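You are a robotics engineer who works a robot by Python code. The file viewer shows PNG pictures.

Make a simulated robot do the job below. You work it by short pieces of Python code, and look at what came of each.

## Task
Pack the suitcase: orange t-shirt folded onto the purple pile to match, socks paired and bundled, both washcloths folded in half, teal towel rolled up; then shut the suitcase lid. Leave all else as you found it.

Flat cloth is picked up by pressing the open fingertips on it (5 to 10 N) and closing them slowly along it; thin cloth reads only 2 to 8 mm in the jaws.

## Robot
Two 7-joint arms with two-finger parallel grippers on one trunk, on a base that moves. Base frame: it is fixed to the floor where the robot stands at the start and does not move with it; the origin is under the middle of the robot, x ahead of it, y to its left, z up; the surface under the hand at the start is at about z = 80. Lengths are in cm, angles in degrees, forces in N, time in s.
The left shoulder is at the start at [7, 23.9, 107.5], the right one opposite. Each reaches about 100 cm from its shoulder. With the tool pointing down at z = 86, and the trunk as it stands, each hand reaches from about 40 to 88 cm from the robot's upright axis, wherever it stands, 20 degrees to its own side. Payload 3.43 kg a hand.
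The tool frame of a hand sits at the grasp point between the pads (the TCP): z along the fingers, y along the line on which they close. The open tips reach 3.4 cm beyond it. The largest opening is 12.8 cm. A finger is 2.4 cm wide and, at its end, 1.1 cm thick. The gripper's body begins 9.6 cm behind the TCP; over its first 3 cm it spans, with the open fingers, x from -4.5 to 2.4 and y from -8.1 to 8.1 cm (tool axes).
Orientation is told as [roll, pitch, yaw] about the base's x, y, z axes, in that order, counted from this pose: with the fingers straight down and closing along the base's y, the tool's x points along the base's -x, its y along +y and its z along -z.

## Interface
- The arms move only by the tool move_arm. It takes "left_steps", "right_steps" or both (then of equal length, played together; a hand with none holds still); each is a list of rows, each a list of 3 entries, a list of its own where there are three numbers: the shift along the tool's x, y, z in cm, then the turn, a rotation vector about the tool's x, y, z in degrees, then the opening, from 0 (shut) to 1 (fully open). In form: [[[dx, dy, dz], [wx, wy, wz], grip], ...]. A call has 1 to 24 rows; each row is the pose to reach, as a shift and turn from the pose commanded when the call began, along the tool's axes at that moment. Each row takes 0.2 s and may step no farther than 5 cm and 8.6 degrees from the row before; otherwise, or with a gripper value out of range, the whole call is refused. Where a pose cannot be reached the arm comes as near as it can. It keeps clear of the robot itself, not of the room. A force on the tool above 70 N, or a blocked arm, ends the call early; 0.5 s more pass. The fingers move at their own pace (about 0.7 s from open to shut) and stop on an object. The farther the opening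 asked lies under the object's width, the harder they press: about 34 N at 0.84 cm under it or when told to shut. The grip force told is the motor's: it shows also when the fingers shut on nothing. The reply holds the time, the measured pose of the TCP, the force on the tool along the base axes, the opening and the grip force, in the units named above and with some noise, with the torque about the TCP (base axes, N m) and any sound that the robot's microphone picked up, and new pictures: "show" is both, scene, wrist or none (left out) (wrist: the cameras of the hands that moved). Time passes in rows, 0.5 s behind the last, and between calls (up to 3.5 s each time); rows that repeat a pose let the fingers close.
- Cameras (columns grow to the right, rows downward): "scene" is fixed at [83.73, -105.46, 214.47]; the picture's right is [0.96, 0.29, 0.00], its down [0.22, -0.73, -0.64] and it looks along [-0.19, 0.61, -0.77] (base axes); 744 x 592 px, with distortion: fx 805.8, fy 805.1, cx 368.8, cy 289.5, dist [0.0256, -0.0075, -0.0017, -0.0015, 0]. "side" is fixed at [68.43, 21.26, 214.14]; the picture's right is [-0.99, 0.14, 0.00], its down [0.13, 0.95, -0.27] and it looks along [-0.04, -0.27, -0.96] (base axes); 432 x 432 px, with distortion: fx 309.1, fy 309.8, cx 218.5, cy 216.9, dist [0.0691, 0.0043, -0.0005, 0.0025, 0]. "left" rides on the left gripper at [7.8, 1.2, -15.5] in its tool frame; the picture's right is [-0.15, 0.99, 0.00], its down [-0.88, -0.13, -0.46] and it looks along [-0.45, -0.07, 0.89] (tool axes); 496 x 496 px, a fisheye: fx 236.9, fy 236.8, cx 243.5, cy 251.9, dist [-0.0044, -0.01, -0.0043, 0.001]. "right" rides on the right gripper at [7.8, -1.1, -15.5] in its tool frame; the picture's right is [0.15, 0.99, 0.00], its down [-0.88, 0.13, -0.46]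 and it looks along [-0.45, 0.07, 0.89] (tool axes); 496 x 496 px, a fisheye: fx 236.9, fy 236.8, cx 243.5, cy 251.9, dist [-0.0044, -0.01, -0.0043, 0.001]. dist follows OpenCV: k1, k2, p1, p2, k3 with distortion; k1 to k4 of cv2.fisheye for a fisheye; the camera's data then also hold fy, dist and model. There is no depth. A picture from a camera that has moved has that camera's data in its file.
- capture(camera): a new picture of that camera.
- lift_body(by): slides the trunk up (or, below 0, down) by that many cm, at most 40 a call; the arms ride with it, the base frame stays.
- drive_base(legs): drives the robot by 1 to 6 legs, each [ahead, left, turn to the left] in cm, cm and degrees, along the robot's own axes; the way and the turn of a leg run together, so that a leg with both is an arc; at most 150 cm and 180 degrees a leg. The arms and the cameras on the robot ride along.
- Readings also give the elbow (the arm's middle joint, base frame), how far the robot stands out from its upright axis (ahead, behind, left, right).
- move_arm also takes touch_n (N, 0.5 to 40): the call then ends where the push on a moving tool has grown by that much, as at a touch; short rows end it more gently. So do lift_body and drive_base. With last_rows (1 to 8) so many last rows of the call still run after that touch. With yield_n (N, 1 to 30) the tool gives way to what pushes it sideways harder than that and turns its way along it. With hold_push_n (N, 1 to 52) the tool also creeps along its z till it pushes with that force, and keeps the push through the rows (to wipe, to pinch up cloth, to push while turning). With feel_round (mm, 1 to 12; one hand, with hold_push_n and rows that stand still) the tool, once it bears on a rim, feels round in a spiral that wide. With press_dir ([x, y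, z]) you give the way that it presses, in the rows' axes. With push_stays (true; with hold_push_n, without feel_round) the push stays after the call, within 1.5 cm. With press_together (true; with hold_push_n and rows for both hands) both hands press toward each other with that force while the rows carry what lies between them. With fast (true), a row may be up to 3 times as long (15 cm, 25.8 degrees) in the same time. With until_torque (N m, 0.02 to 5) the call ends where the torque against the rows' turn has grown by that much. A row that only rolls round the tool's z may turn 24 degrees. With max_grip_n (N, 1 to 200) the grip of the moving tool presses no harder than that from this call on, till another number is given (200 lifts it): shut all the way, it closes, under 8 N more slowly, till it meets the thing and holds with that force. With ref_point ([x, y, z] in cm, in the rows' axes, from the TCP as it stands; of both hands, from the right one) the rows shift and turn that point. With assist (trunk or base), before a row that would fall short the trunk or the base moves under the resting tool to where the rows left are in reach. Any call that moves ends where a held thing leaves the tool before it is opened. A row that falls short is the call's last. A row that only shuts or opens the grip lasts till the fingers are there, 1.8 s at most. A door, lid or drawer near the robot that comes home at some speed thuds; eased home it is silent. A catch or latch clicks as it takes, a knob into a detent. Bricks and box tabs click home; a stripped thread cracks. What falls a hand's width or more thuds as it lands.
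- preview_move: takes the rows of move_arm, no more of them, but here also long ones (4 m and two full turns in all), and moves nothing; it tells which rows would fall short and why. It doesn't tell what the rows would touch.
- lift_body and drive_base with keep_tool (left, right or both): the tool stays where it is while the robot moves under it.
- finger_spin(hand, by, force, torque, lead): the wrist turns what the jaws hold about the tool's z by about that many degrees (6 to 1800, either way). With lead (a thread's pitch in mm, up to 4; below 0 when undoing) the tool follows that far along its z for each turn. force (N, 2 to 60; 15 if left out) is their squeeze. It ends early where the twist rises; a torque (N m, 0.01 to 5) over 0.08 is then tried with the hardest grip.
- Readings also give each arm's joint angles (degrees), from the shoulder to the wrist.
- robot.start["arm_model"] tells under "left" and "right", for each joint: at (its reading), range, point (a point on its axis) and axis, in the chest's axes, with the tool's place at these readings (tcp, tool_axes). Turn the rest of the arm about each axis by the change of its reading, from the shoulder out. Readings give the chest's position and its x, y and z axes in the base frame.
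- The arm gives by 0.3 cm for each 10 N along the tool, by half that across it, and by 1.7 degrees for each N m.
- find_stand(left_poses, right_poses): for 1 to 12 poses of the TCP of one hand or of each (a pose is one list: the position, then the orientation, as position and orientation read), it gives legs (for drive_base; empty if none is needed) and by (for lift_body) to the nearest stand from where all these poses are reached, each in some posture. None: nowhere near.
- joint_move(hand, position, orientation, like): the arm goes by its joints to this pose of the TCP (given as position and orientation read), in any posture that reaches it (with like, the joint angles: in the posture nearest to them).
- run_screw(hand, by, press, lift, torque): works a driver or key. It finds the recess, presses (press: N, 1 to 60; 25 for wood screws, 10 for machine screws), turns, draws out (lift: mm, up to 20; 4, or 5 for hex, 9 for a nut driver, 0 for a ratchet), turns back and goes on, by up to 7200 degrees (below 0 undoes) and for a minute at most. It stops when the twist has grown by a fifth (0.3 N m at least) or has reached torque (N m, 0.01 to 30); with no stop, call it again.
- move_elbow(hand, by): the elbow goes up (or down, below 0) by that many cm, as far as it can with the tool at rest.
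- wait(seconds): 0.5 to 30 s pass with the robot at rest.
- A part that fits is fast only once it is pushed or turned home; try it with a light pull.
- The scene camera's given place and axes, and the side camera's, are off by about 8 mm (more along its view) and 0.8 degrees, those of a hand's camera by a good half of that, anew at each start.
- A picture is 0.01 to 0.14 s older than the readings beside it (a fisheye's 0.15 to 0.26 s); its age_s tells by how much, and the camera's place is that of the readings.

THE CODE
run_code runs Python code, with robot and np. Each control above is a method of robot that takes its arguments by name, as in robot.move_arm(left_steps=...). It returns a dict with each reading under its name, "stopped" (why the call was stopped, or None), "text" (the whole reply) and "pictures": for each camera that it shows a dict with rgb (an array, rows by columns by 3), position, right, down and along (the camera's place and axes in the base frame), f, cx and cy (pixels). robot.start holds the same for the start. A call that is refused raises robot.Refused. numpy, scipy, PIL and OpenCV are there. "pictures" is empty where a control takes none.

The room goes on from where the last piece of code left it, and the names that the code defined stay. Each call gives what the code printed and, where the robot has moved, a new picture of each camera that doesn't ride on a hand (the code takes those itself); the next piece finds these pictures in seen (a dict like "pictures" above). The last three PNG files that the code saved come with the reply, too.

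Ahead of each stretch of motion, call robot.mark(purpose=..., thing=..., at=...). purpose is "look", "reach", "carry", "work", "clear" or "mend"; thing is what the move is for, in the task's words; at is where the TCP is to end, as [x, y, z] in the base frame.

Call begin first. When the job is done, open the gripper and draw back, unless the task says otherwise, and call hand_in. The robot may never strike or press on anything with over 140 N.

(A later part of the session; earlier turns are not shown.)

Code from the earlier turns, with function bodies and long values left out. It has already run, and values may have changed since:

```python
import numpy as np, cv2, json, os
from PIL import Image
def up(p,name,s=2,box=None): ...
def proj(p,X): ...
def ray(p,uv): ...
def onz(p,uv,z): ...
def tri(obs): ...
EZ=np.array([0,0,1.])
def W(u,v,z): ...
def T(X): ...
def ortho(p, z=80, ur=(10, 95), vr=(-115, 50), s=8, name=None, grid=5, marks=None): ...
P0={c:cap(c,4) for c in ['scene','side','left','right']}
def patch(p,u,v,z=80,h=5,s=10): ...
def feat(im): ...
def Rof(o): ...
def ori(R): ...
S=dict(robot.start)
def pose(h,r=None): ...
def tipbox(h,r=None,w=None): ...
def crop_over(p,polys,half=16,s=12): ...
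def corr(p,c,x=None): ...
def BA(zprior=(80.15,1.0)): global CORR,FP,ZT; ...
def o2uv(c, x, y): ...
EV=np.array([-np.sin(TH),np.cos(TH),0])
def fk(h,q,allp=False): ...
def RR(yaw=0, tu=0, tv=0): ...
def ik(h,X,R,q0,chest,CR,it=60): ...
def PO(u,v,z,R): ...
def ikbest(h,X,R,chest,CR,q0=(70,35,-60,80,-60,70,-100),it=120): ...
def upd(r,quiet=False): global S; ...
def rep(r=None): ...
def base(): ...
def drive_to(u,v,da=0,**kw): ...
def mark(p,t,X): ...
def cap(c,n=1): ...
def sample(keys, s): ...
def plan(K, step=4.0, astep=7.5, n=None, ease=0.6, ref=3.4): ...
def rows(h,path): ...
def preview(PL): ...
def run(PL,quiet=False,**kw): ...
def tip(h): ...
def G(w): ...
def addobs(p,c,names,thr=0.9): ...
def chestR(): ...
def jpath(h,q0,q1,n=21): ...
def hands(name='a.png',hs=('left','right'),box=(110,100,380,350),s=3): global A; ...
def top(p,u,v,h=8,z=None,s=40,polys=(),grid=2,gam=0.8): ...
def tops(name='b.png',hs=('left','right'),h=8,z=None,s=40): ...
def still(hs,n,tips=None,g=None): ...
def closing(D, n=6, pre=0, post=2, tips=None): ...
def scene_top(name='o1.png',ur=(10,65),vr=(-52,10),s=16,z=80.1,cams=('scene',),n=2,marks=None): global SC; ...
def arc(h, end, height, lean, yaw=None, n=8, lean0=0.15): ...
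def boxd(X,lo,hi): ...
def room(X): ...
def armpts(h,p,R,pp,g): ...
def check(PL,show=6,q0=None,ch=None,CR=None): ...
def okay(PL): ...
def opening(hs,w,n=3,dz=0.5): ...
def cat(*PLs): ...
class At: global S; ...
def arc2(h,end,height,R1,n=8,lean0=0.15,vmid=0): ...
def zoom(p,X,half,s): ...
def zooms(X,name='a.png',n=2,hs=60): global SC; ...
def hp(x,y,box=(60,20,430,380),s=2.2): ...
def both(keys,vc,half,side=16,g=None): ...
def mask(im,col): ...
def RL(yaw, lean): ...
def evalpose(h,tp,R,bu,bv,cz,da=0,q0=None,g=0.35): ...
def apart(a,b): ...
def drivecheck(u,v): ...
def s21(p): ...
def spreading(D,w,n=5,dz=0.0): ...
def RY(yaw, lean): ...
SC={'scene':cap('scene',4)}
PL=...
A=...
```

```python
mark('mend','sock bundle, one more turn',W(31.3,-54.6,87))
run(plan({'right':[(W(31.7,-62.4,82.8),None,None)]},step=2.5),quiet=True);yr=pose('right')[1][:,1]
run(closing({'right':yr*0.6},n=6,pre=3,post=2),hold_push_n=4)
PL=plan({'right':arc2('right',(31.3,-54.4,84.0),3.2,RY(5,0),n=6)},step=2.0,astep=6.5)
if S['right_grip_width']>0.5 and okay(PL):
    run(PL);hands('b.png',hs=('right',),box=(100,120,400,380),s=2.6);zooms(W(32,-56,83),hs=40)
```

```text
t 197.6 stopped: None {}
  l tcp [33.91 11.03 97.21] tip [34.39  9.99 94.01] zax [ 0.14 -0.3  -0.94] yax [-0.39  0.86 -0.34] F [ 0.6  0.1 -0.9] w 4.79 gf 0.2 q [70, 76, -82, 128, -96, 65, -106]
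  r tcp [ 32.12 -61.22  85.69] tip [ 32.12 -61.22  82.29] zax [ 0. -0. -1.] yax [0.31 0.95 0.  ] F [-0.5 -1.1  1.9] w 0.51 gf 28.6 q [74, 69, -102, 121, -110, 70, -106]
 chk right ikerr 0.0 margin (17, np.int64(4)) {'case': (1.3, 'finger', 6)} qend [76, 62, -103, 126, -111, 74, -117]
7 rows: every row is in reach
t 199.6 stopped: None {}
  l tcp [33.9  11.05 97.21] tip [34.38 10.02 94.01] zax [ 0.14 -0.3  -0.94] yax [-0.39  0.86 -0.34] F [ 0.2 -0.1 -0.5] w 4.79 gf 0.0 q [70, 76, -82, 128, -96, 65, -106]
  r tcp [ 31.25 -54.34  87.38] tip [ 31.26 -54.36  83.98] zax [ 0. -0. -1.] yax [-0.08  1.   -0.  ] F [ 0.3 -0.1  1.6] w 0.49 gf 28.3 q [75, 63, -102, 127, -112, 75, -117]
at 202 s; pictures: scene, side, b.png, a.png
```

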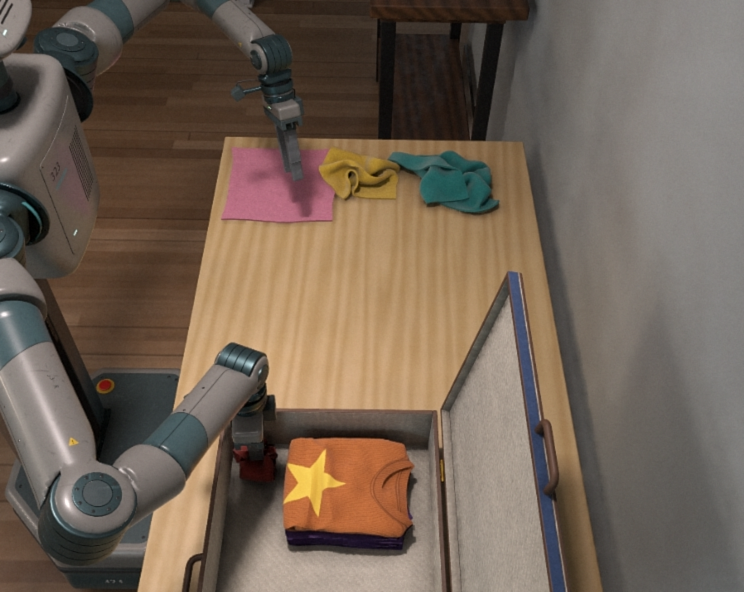

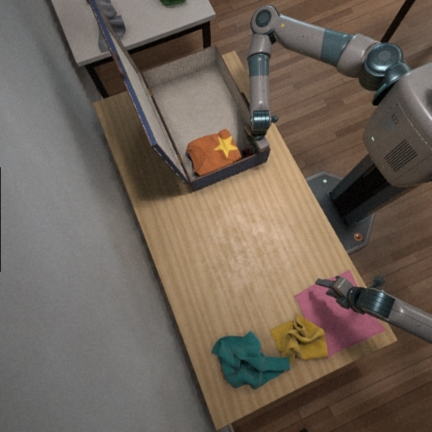

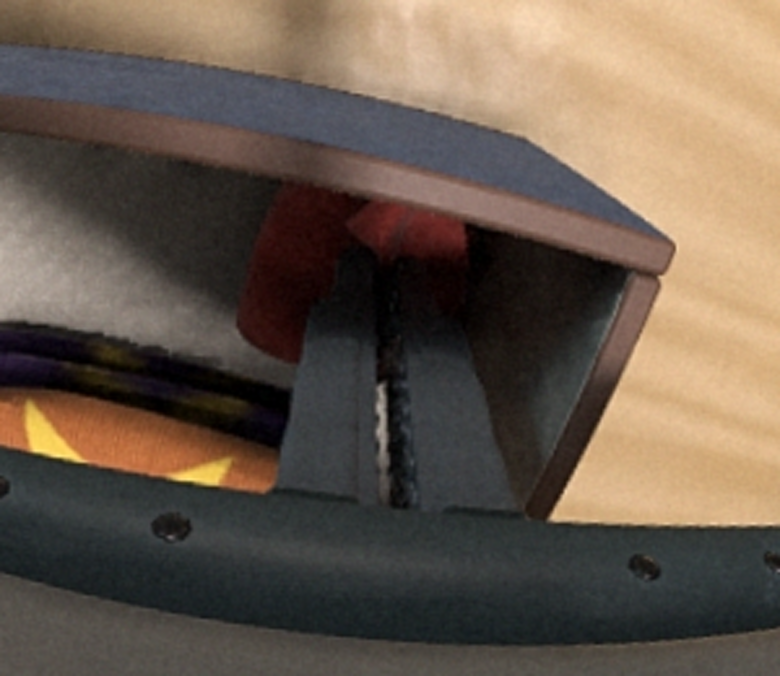

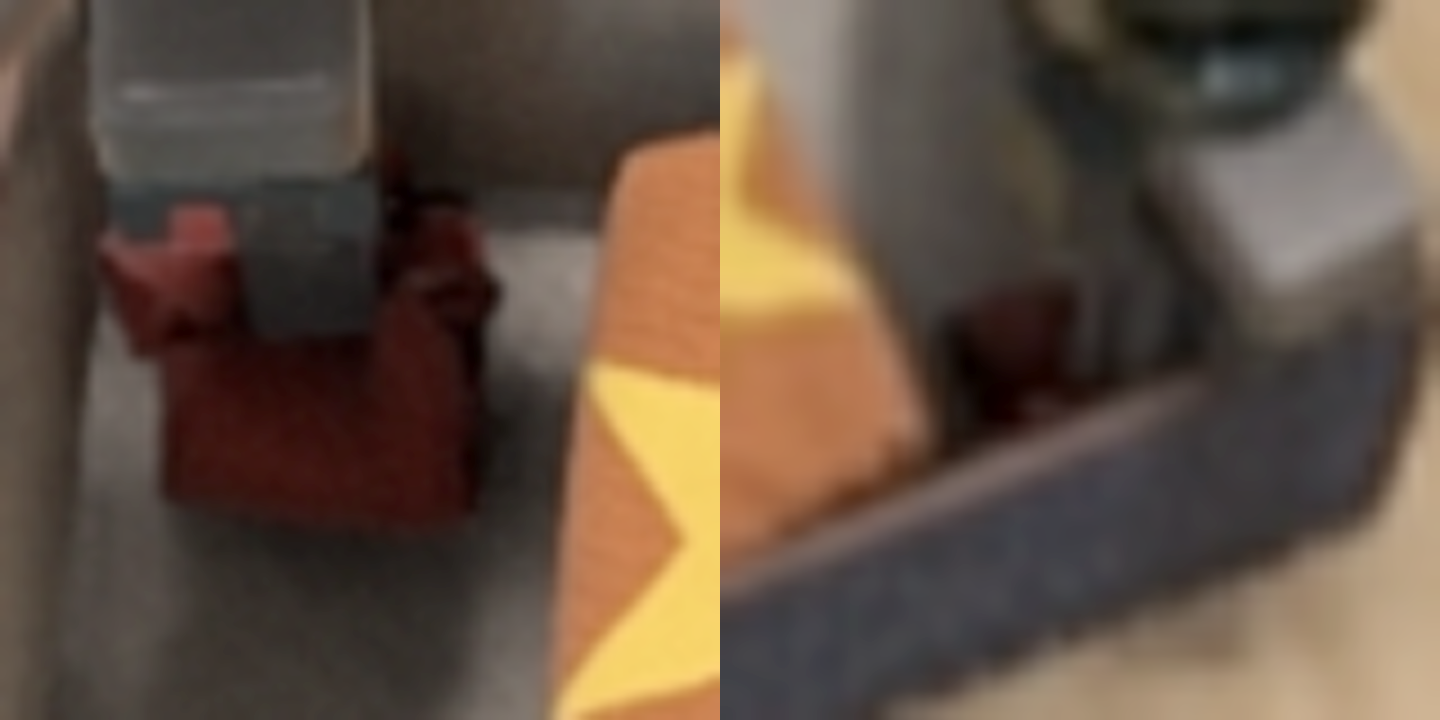

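```python
p,R=pose('right')
P1_={'right':[(p-EV*0.15,R,G(1.6)),(p-EV*0.25+EZ*.2,R,G(1.8)),(p-EV*0.25+EZ*.4,R,G(1.8))]}
with At(P1_): P2_=plan({'right':[(W(31.3,-54.8,89),None,G(2)),(W(35,-51,98),None,G(3)),(W(42,-38,100),RR(-30),G(4))]},step=4)
PL=cat(P1_,P2_)
if okay(PL):
    mark('clear','sock bundle',PL['right'][-1][0]);run(PL)
    A={'right':cap('right',2)};SC={'scene':cap('scene',3)}
    Image.fromarray(np.hstack([top(SC['scene'],33,-59,10,82.5,36),top(A['right'],33,-59,10,82.5,36)])).save('a.png')
```

```text
chk right ikerr 0.0 margin (14, np.int64(4)) {'case': (0.6, 'finger', 2)} qend [91, 38, -92, 113, -90, 88, -74]
14 rows: every row is in reach
t 209.4 stopped: None {}
  l tcp [33.92 11.11 97.18] tip [34.41 10.07 93.98] zax [ 0.14 -0.31 -0.94] yax [-0.39  0.86 -0.34] F [0.6 0.3 0.2] w 4.79 gf 0.1 q [73, 77, -84, 128, -95, 65, -106]
  r tcp [ 42.04 -38.03 103.35] tip [ 42.04 -38.03  99.95] zax [-0.  0. -1.] yax [0.5  0.87 0.  ] F [ 0.1 -0.  -0.2] w 4.1 gf 0.1 q [92, 38, -93, 114, -89, 88, -74]
at 209 s; pictures: scene, side, a.png
```

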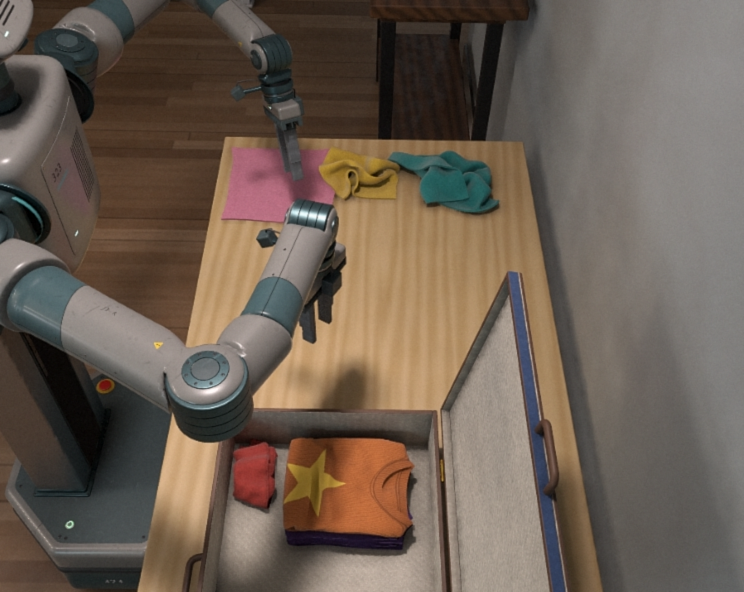

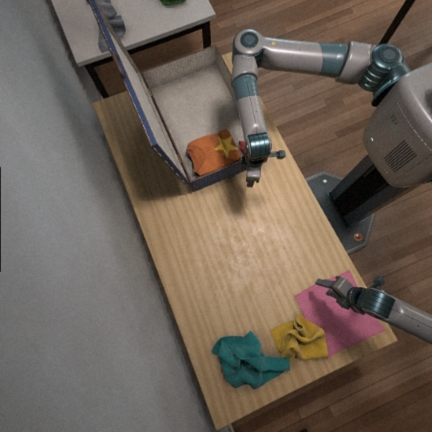

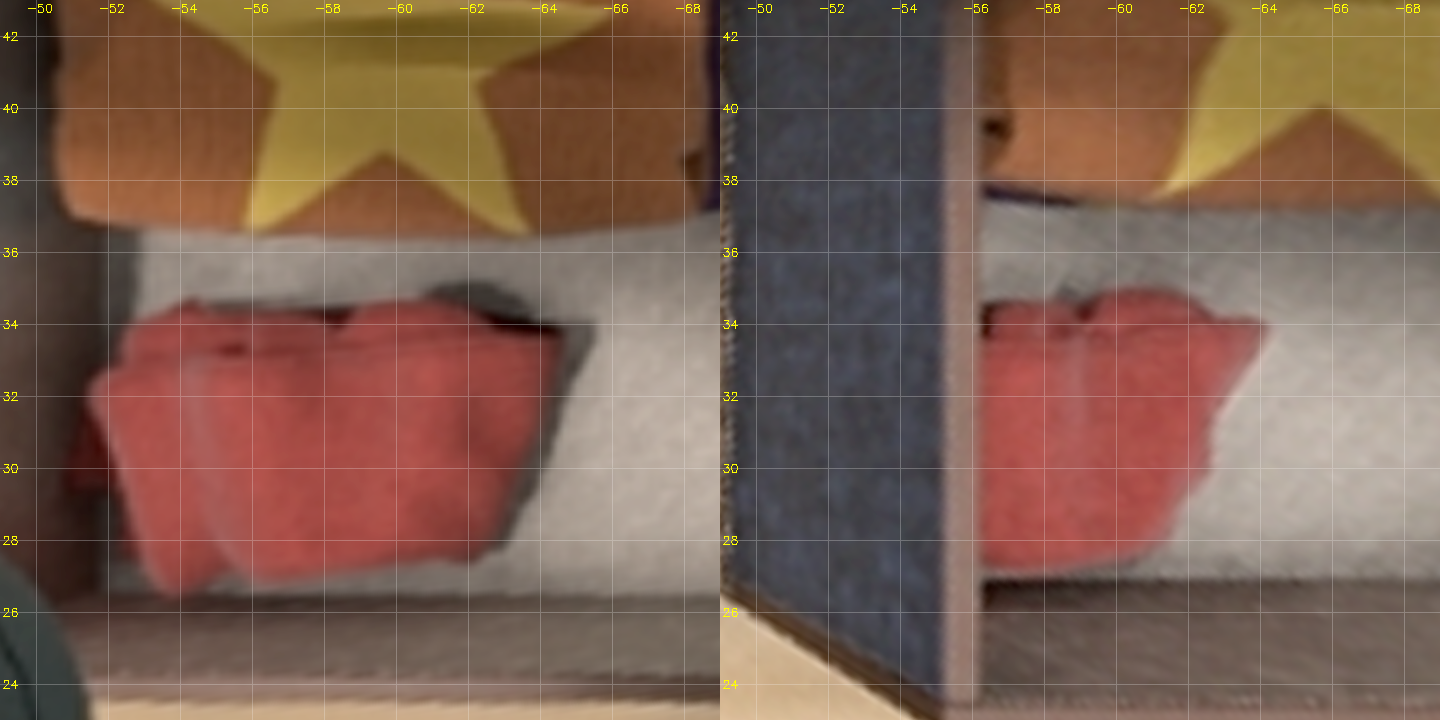

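```python
PL=plan({'right':[(W(35,-54,96),RY(-20,0),G(4.6)),(W(31.3,-61,90),RY(-15,0),G(4.6)),(W(31.2,-61.3,86),RY(-15,0),G(4.6)),(W(31.2,-61.3,82.8),RY(-15,0),G(4.6))]},step=4)
if okay(PL):
    mark('mend','sock bundle, one full turn',W(31.3,-57,88));run(PL,quiet=True);yr=pose('right')[1][:,1]
    run(closing({'right':yr*0.6},n=6,pre=4,post=2),hold_push_n=5)
    PL=plan({'right':[(W(31.8,-63,83.3),RY(-10,0),None),(W(31.8,-69.5,83.3),RY(-5,0),None)]},step=2.5)
    if S['right_grip_width']>0.4 and okay(PL):
        run(PL);hands('b.png',hs=('right',),box=(100,120,440,380),s=2.6);zooms(W(32,-62,83),hs=45)
```

```text
chk right ikerr 0.0 margin (17, np.int64(4)) {'case': (2.4, 'finger', 10)} qend [76, 70, -104, 123, -110, 70, -109]
11 rows: every row is in reach
t 215.5 stopped: None {}
  l tcp [33.91 11.03 97.21] tip [34.39  9.99 94.01] zax [ 0.14 -0.3  -0.94] yax [-0.39  0.86 -0.34] F [0.4 0.6 0.4] w 4.79 gf 0.1 q [70, 76, -82, 128, -95, 65, -106]
  r tcp [ 31.52 -60.12  85.53] tip [ 31.51 -60.13  82.13] zax [-0. -0. -1.] yax [ 0.26  0.97 -0.  ] F [-0.5 -2.   2.6] w 0.82 gf 4.6 q [75, 68, -104, 123, -111, 70, -106]
 chk right ikerr 0.0 margin (22, np.int64(4)) {'case': (3.4, 'finger', 0)} qend [77, 77, -104, 115, -105, 67, -134]
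6 rows: every row is in reach
t 217.2 stopped: None {}
  l tcp [33.92 11.01 97.22] tip [34.4   9.97 94.02] zax [ 0.14 -0.3  -0.94] yax [-0.39  0.86 -0.34] F [0.4 0.1 0.1] w 4.79 gf 0.0 q [70, 76, -82, 128, -95, 65, -106]
  r tcp [ 31.84 -69.42  86.51] tip [ 31.85 -69.41  83.11] zax [ 0.  0. -1.] yax [0.09 1.   0.  ] F [-0.1  0.3 -0.1] w 0.79 gf 3.7 q [76, 78, -103, 116, -105, 67, -133]
Traceback (most recent call last):
  File "code72", line 8, in <module>
    run(PL);hands('b.png',hs=('right',),box=(100,120,440,380),s=2.6);zooms(W(32,-62,83),hs=45)
                                                                     ~~~~~^^^^^^^^^^^^^^^^^^^^
  File "code42", line 9, in zooms
    Image.fromarray(np.hstack([zoom(SC['scene'],X,hs,360/hs),zoom(SC['side'],X,hs//2,720/hs)])).save(name)
                    ~~~~~~~~~^^^^^^^^^^^^^^^^^^^^^^^^^^^^^^^^^^^^^^^^^^^^^^^^^^^^^^^^^^^^^^^^^
ValueError: all the input array dimensions except for the concatenation axis must match exactly, but along dimension 0, the array at index 0 has size 720 and the array at index 1 has size 704
at 217 s; pictures: scene, side, b.png
```

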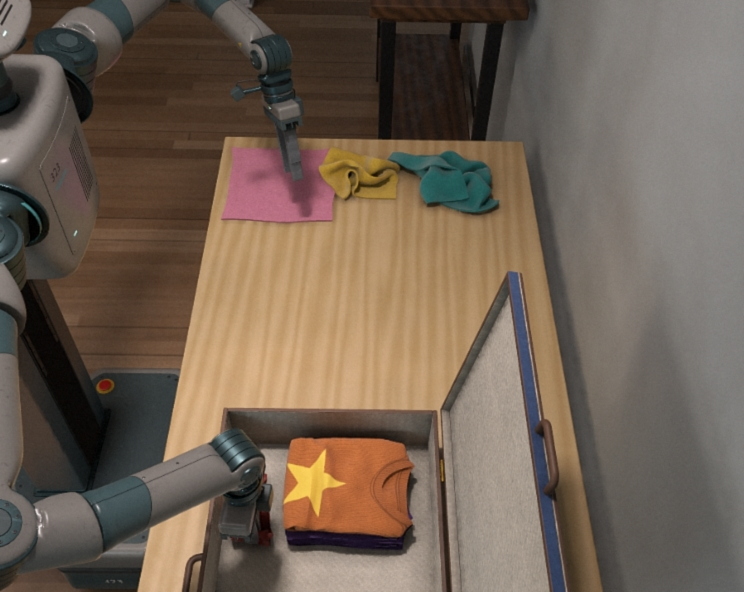

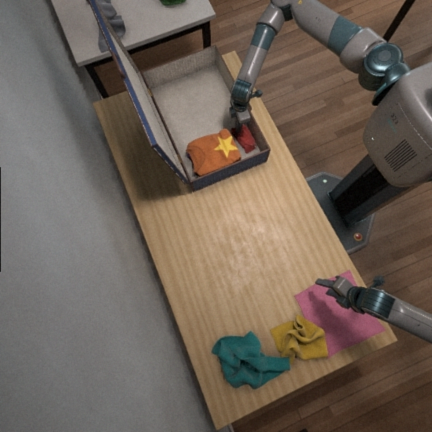

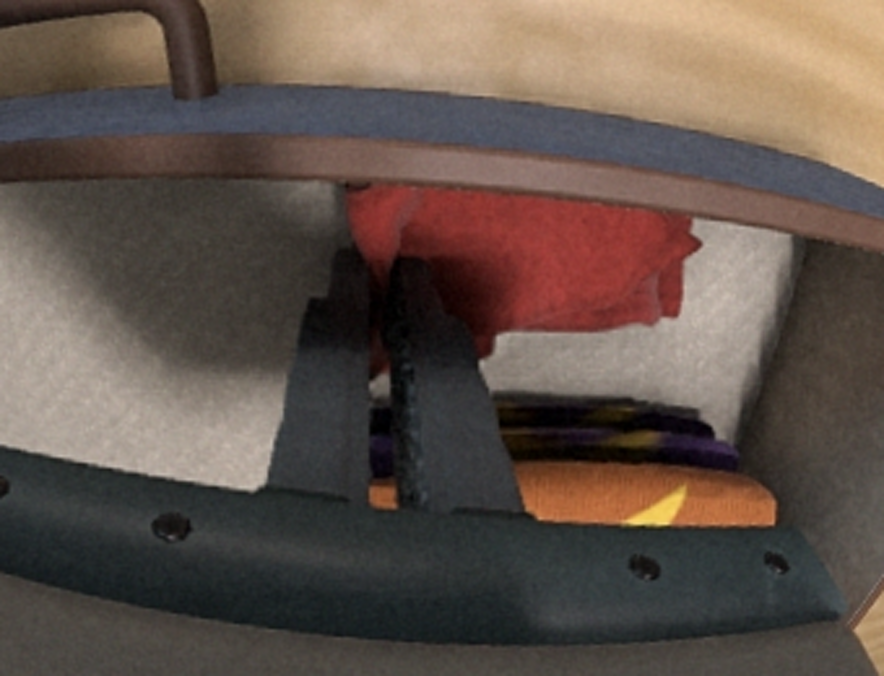

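```python
A={'right':cap('right',3)};SC={c:cap(c,3) for c in('scene','side')}
Image.fromarray(np.hstack([top(A['right'],33,-62,11,81.8,34,tipbox('right')),top(SC['side'],33,-62,11,81.8,34)])).save('a.png')
```

```text
at 217 s; pictures: a.png
```

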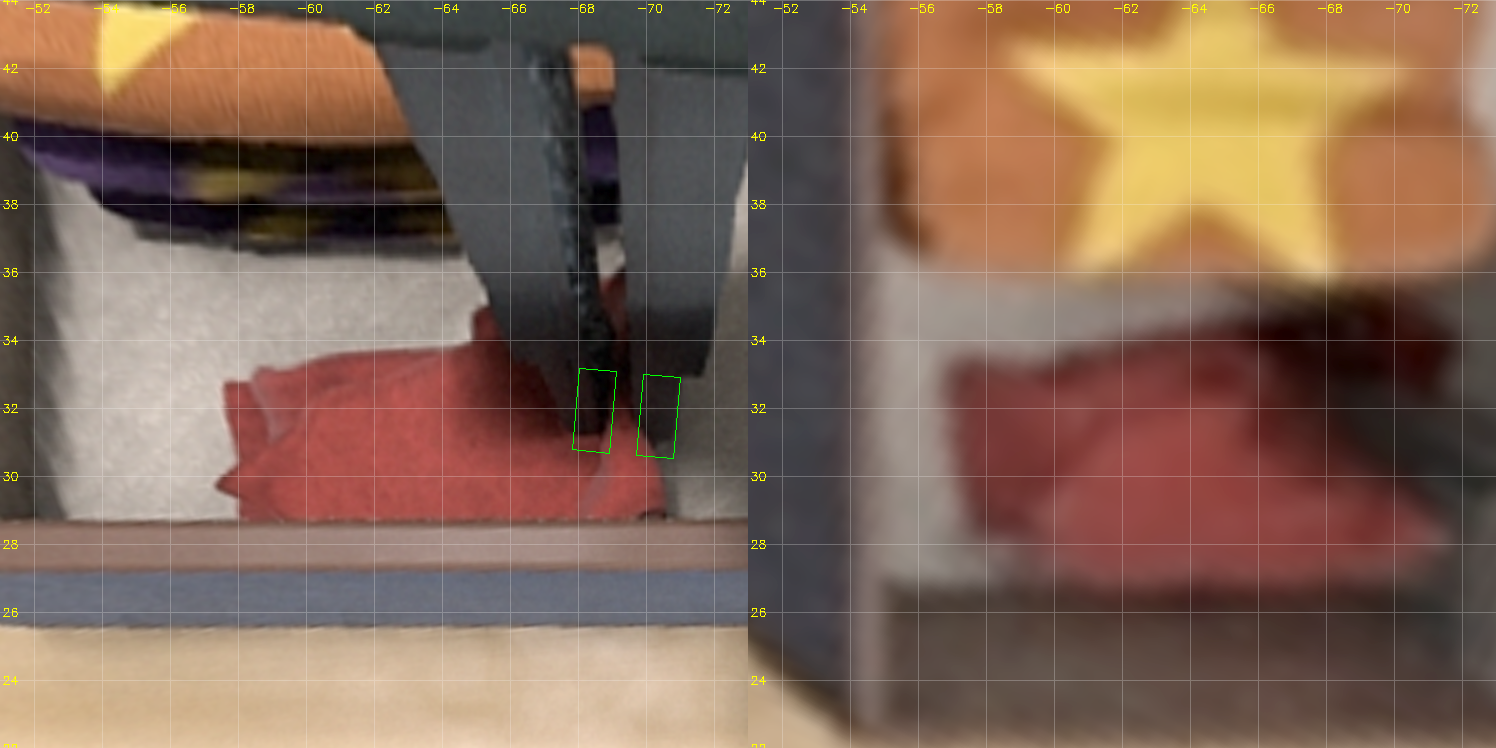

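```python
PL=plan({'right':arc2('right',(31.0,-58.3,83.6),4.2,RY(0,24),n=6)},step=2.0,astep=6.5)
if okay(PL):
    run(PL);hands('b.png',hs=('right',),box=(100,120,440,380),s=2.6);zooms(W(32,-60,83),hs=40)
```

```text
chk right ikerr 0.0 margin (16, np.int64(4)) {'case': (1.5, 'finger', 9)} qend [76, 52, -108, 126, -119, 97, -100]
10 rows: every row is in reach
t 219.6 stopped: None {}
  l tcp [33.92 11.08 97.2 ] tip [34.4  10.04 94.  ] zax [ 0.14 -0.3  -0.94] yax [-0.39  0.86 -0.34] F [ 0.5 -0.   0.3] w 4.79 gf 0.0 q [70, 76, -82, 128, -95, 65, -106]
  r tcp [ 30.9  -56.93  86.77] tip [ 30.91 -58.31  83.66] zax [ 0.   -0.41 -0.91] yax [-0.    0.91 -0.41] F [-0.  -0.8  0.4] w 0.79 gf 3.7 q [76, 52, -108, 127, -119, 96, -99]
at 220 s; pictures: scene, side, b.png, a.png
```

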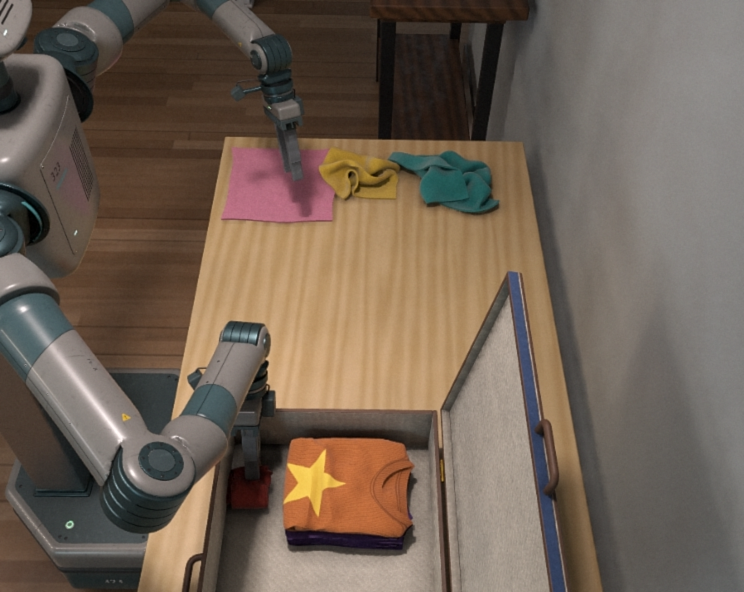

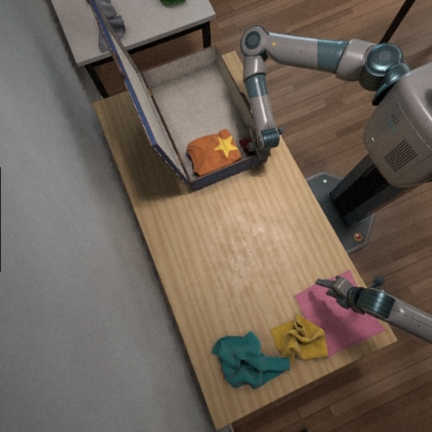

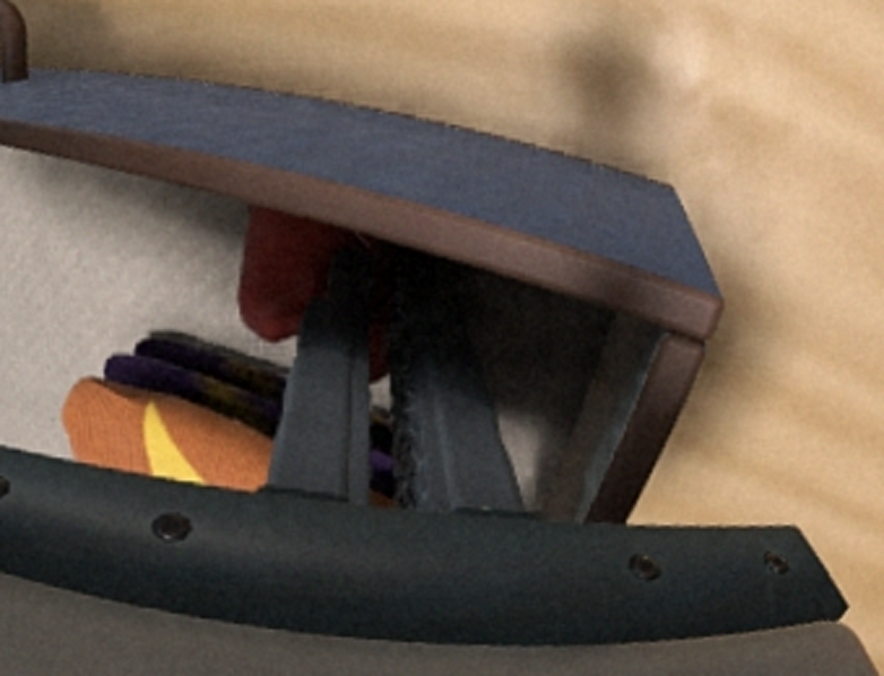

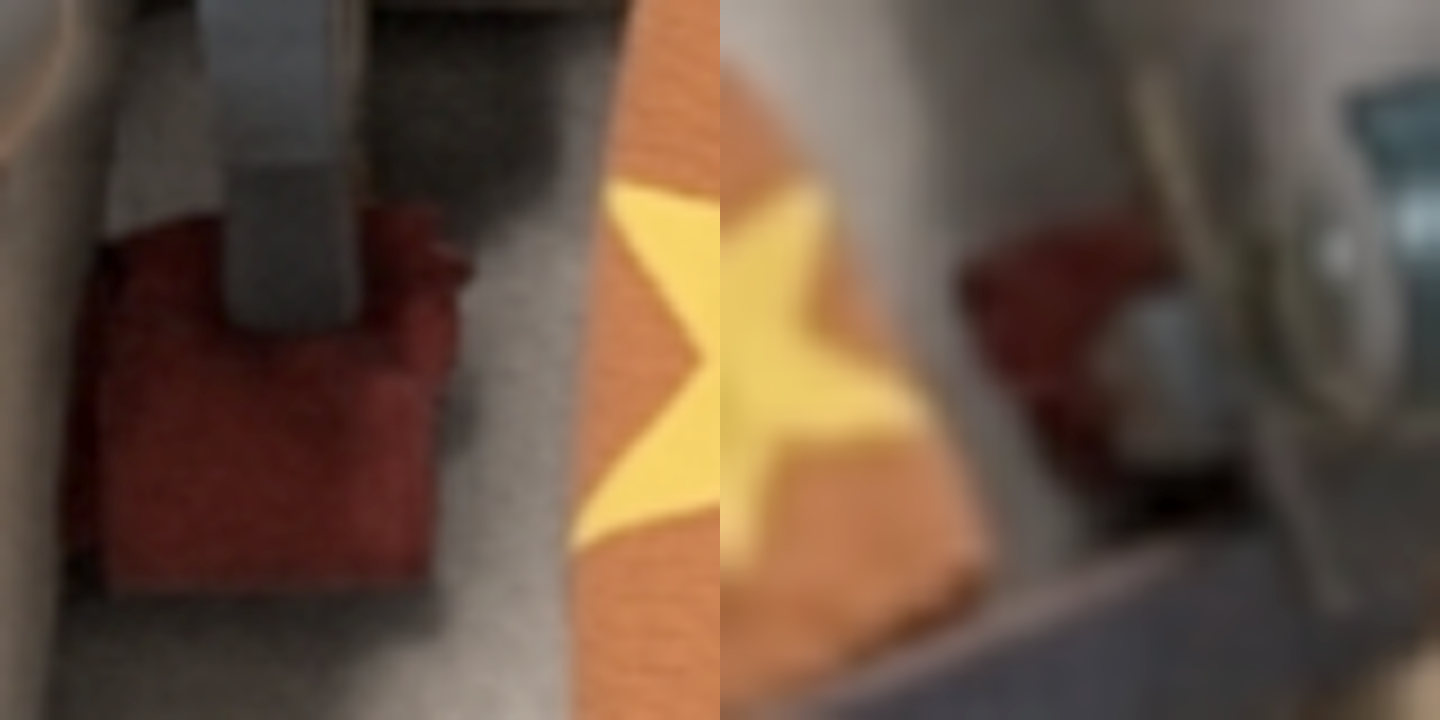

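```python
p,R=pose('right')
P1_={'right':[(p-EV*0.1+EZ*.1,R,G(1.7)),(p-EV*0.2+EZ*.3,R,G(2.0)),(p-EV*0.2+EZ*.5,R,G(2.0))]}
with At(P1_): P2_=plan({'right':[(W(31,-57.6,87.5),RY(0,15),G(2.2)),(W(35,-52,97.5),RR(-8),G(3)),(W(42,-38,100),RR(-30),G(4))]},step=4)
PL=cat(P1_,P2_)
if okay(PL):
    mark('clear','sock bundle',PL['right'][-1][0]);run(PL)
    A={'right':cap('right',2)};SC={'scene':cap('scene',3)}
    Image.fromarray(np.hstack([top(SC['scene'],33,-59,10,82.5,36),top(A['right'],33,-59,10,82.5,36)])).save('a.png')
```

```text
chk right ikerr 0.0 margin (14, np.int64(4)) {'case': (0.8, 'finger', 2)} qend [90, 38, -91, 113, -90, 89, -74]
13 rows: every row is in reach
t 223.7 stopped: None {}
  l tcp [33.92 11.12 97.18] tip [34.4  10.08 93.98] zax [ 0.14 -0.31 -0.94] yax [-0.39  0.86 -0.34] F [ 0.3 -0.2  0.2] w 4.79 gf 0.0 q [70, 77, -82, 128, -95, 65, -106]
  r tcp [ 42.15 -38.02 103.32] tip [ 42.12 -38.02  99.92] zax [-0.01  0.   -1.  ] yax [ 0.5   0.87 -0.  ] F [-0.1 -0.5 -0.1] w 4.09 gf 0.1 q [91, 38, -92, 113, -90, 89, -74]
at 224 s; pictures: scene, side, a.png
```

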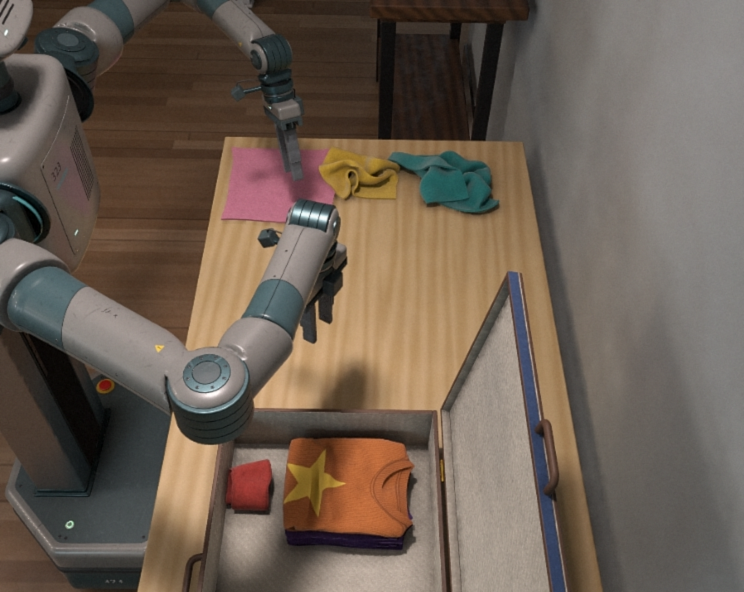

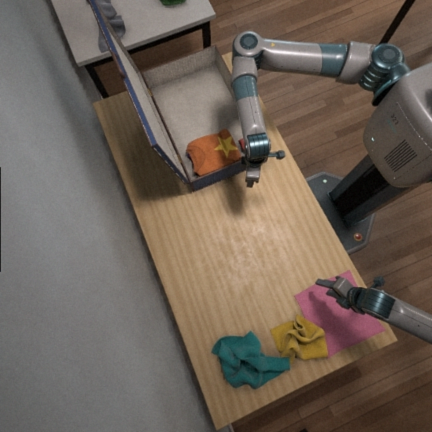

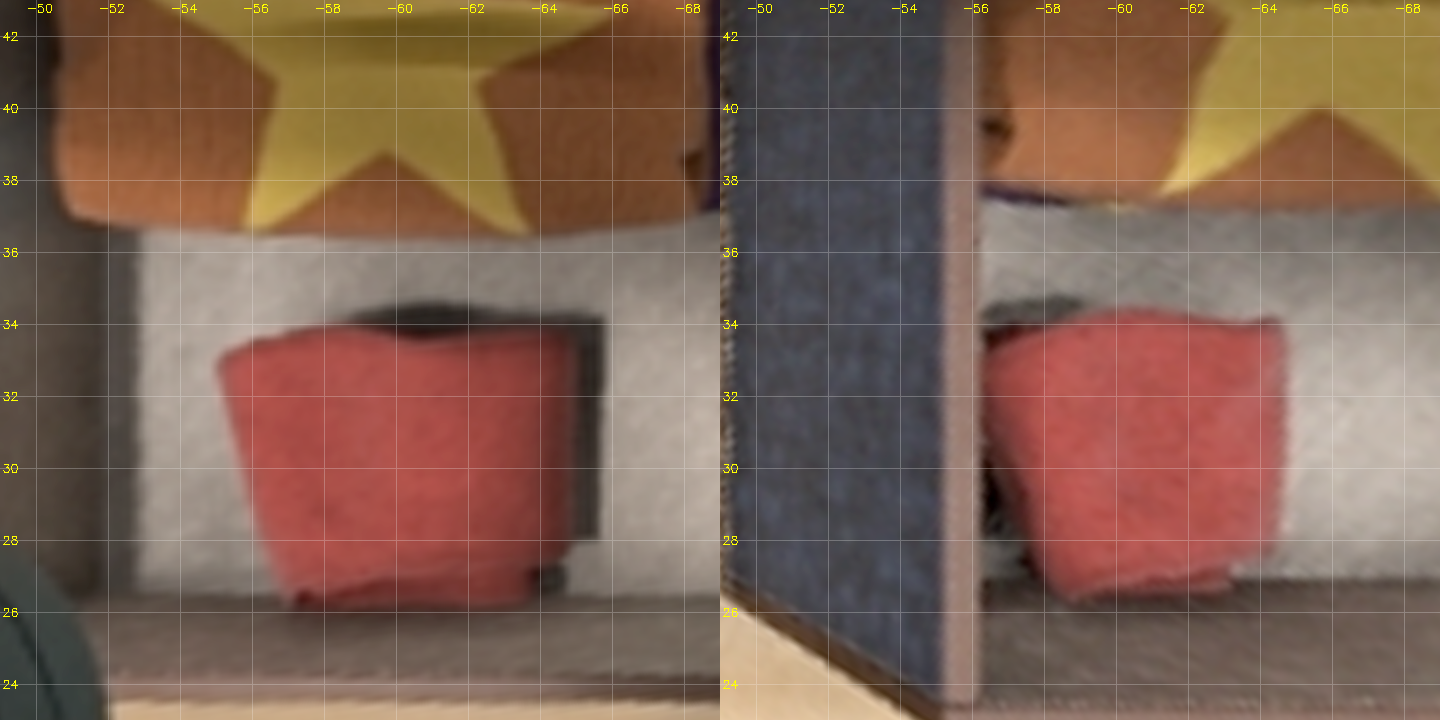

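```python
X,e=tri([(corr(P0['scene'],'scene'),(528,20)),(corr(P0['left'],'left'),(474,242))]);print(T(X).round(0),e)
print(T(onz(SC['scene'],[(371,20),(528,10)],X[2])).round(0))
A={'left':cap('left',3)};SC={c:cap(c,4) for c in('scene','side')}
up(A['left'],'a.png',2)
Image.fromarray(np.hstack([top(SC['scene'],48,25,14,81,26),top(SC['side'],48,25,14,81,26)])).save('b.png')
```

```text
[93. 66. 99.] [0.88, 0.88]
[[51. 64. 99.]
 [93. 69. 99.]]
at 224 s; pictures: a.png, b.png
```

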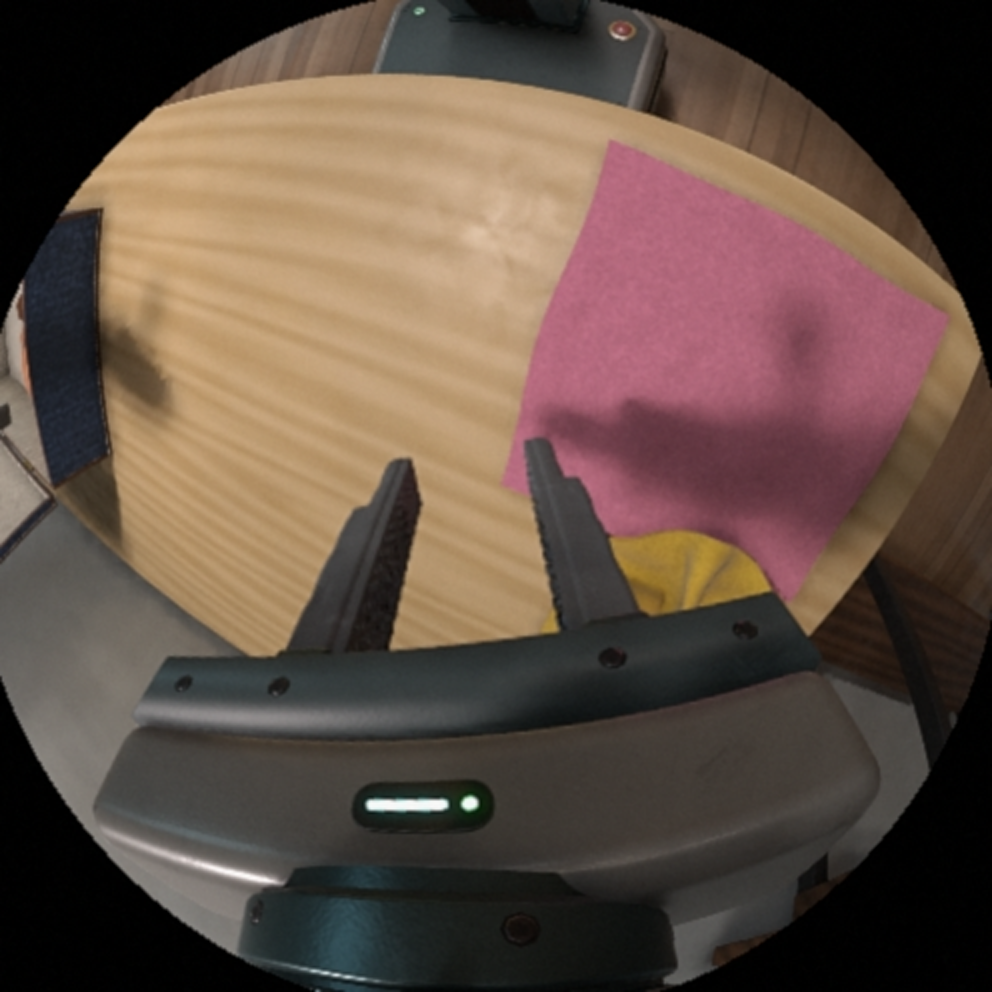

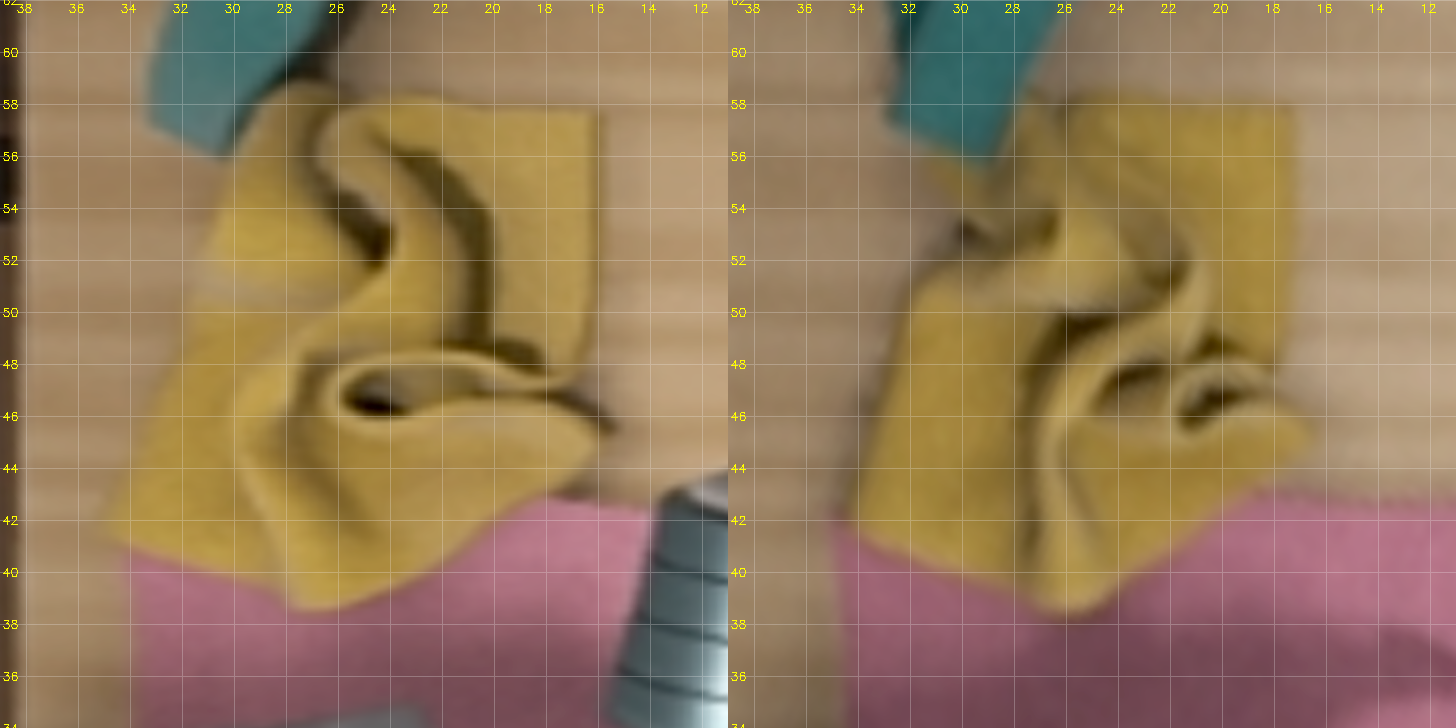

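```python
_room=room
def room(X):
    D=_room(X);D['sidetable']=boxd(X,(49,62,0),(93,140,103));return D
if drivecheck(-10,12)>3:
    mark('reach','yellow washcloth',W(46,32,95))
    drive_to(-10,12)
    PL=plan({'left':[(W(49,38,94),RL(0,0),G(4.6))],'right':[(W(52,9,95),RL(-45,0),G(4.6))]})
    if okay(PL):
        run(PL);A={c:cap(c,3) for c in('left','right')};hands('b.png',box=(20,20,470,380),s=1.8)
        Image.fromarray(np.hstack([top(A[c],48,25,14,81,26) for c in('left','right')])).save('a.png')
```

```text
drive clearance {'case': 13.6, 'lid': 23.2, 'wall': 40.4, 'table': 14.8, 'sidetable': 13.9}
t 226.1 stopped: None {}
  l tcp [36.06 44.81 97.3 ] tip [36.54 43.78 94.1 ] zax [ 0.14 -0.3  -0.94] yax [-0.39  0.86 -0.34] F [ 0.1 -0.   0.8] w 4.79 gf 0.0 q [70, 76, -82, 128, -95, 65, -106]
  r tcp [ 44.45  -4.32 103.26] tip [44.42 -4.31 99.86] zax [-0.01  0.   -1.  ] yax [0.5  0.87 0.  ] F [ 0.3  0.3 -0.3] w 4.09 gf 0.1 q [90, 38, -92, 113, -90, 89, -74]
base (array([-10.52743333,  11.41853526]), np.float64(0.4499999999999993)) [-12.59, 7.89, 127.52]
 chk left ikerr 0.0 margin (18, np.int64(4)) {} qend [80, 47, -86, 104, -97, 89, -123]
 chk right ikerr 0.0 margin (27, np.int64(6)) {} qend [86, 17, -93, 89, -93, 86, -62]
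 chk arms apart 13.7 row 5
6 rows: every row is in reach
t 228.1 stopped: None {}
  l tcp [49.04 38.27 97.33] tip [49.04 38.25 93.93] zax [ 0.   -0.01 -1.  ] yax [-0.    1.   -0.01] F [-0.4  0.5 -0.1] w 4.49 gf 0.1 q [80, 47, -86, 105, -97, 88, -123]
  r tcp [52.06  9.31 98.38] tip [52.05  9.31 94.98] zax [-0. -0. -1.] yax [ 0.71  0.71 -0.  ] F [-0.1  0.  -0.1] w 4.39 gf 0.0 q [86, 17, -92, 90, -94, 86, -62]
at 228 s; pictures: scene, side, b.png, a.png
```

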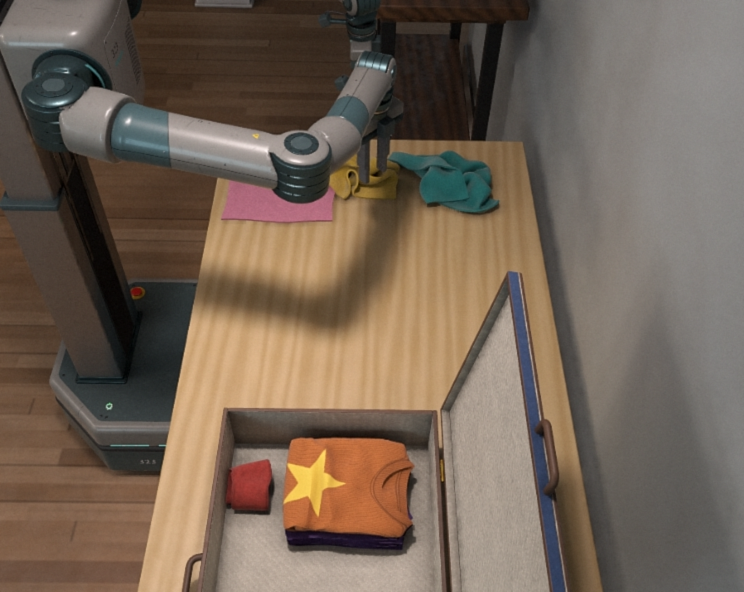

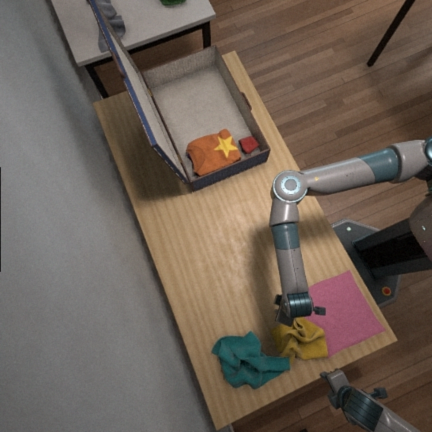

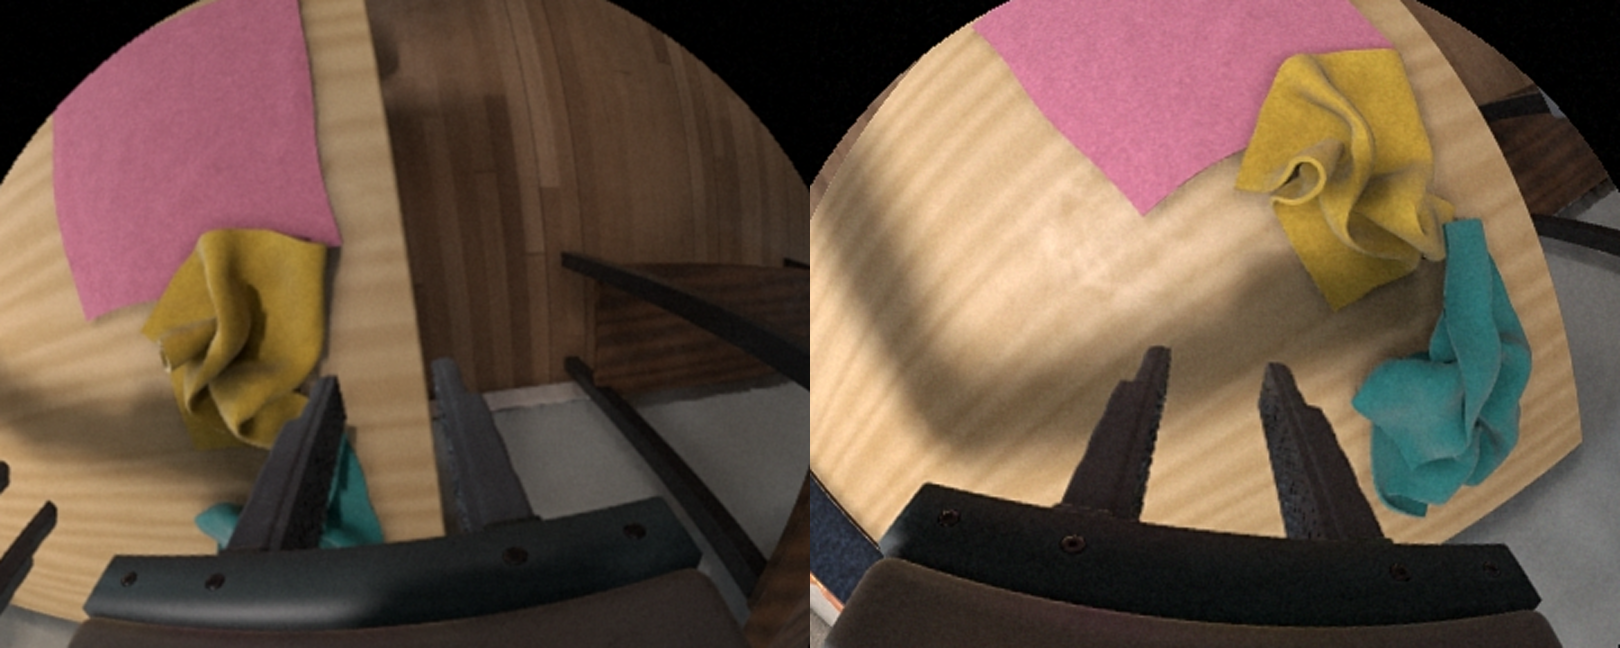

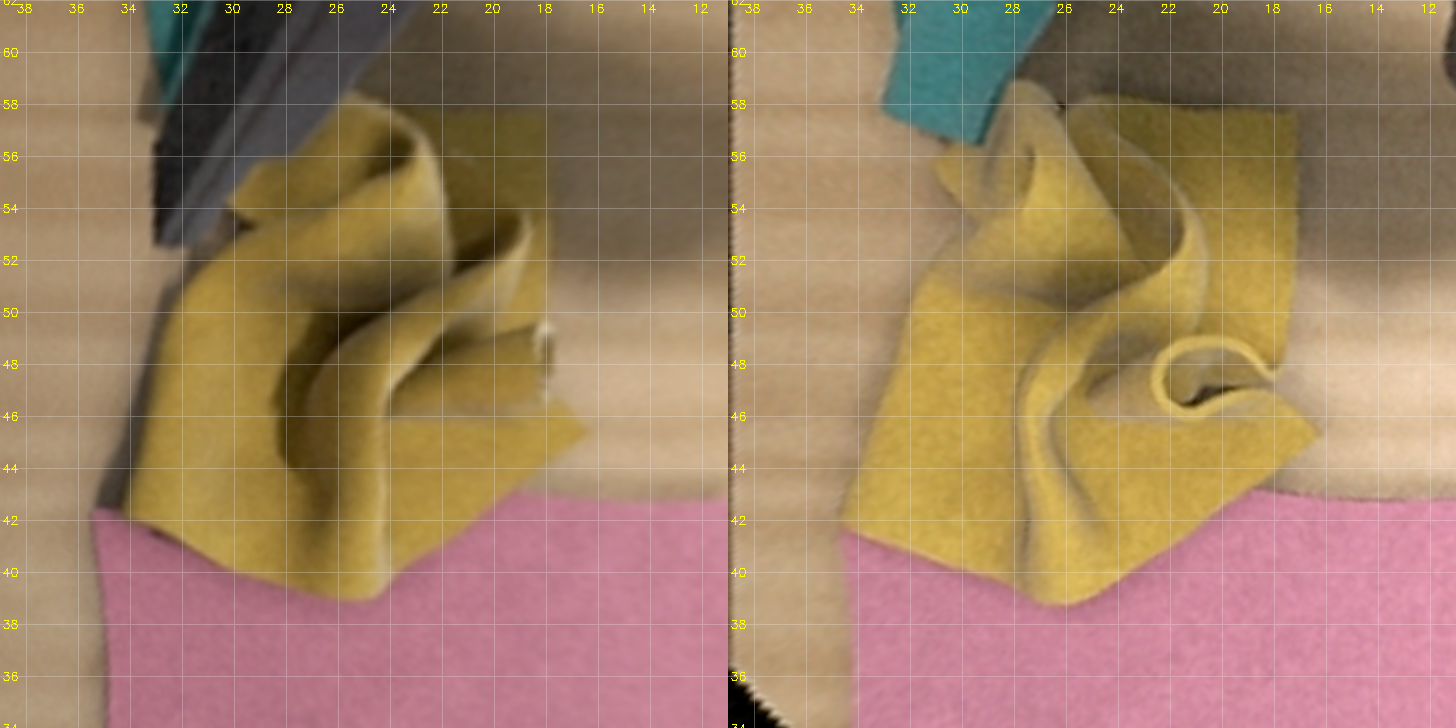

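```python
PL=plan({'left':[(W(46.8,33.5,87),RL(62,-17),G(4.4)),(W(46.2,31.6,83),RL(77,-19),G(4.4))],'right':[(W(45.5,16,88.5),RL(18,12),G(4.4)),(W(44.9,19.6,82.6),RL(33,16),G(4.4))]})
if okay(PL):
    mark('reach','yellow washcloth, two near corners',PL['left'][-1][0]);run(PL)
    A={c:cap(c,2) for c in('left','right')};tops(z=80.8,h=8,s=40);hands('a.png',box=(60,20,430,380),s=2.2)
```

```text
chk left ikerr 0.0 margin (27, np.int64(6)) {} qend [65, 47, -83, 99, -93, 70, -54]
 chk right ikerr 0.0 margin (29, np.int64(6)) {} qend [79, 10, -107, 102, -121, 67, -112]
 chk arms apart 4.9 row 10
13 rows: every row is in reach
t 231.3 stopped: None {}
  l tcp [46.42 32.76 86.19] tip [46.16 31.69 82.97] zax [-0.08 -0.31 -0.95] yax [-0.97  0.23  0.  ] F [0.6 1.  0. ] w 4.49 gf 0.0 q [65, 47, -83, 100, -94, 70, -54]
  r tcp [44.13 19.07 85.82] tip [44.92 19.58 82.55] zax [ 0.23  0.15 -0.96] yax [-0.55  0.84 -0.  ] F [0.4 0.1 0.2] w 4.39 gf 0.0 q [79, 10, -107, 103, -121, 68, -112]
at 231 s; pictures: scene, side, b.png, a.png
```

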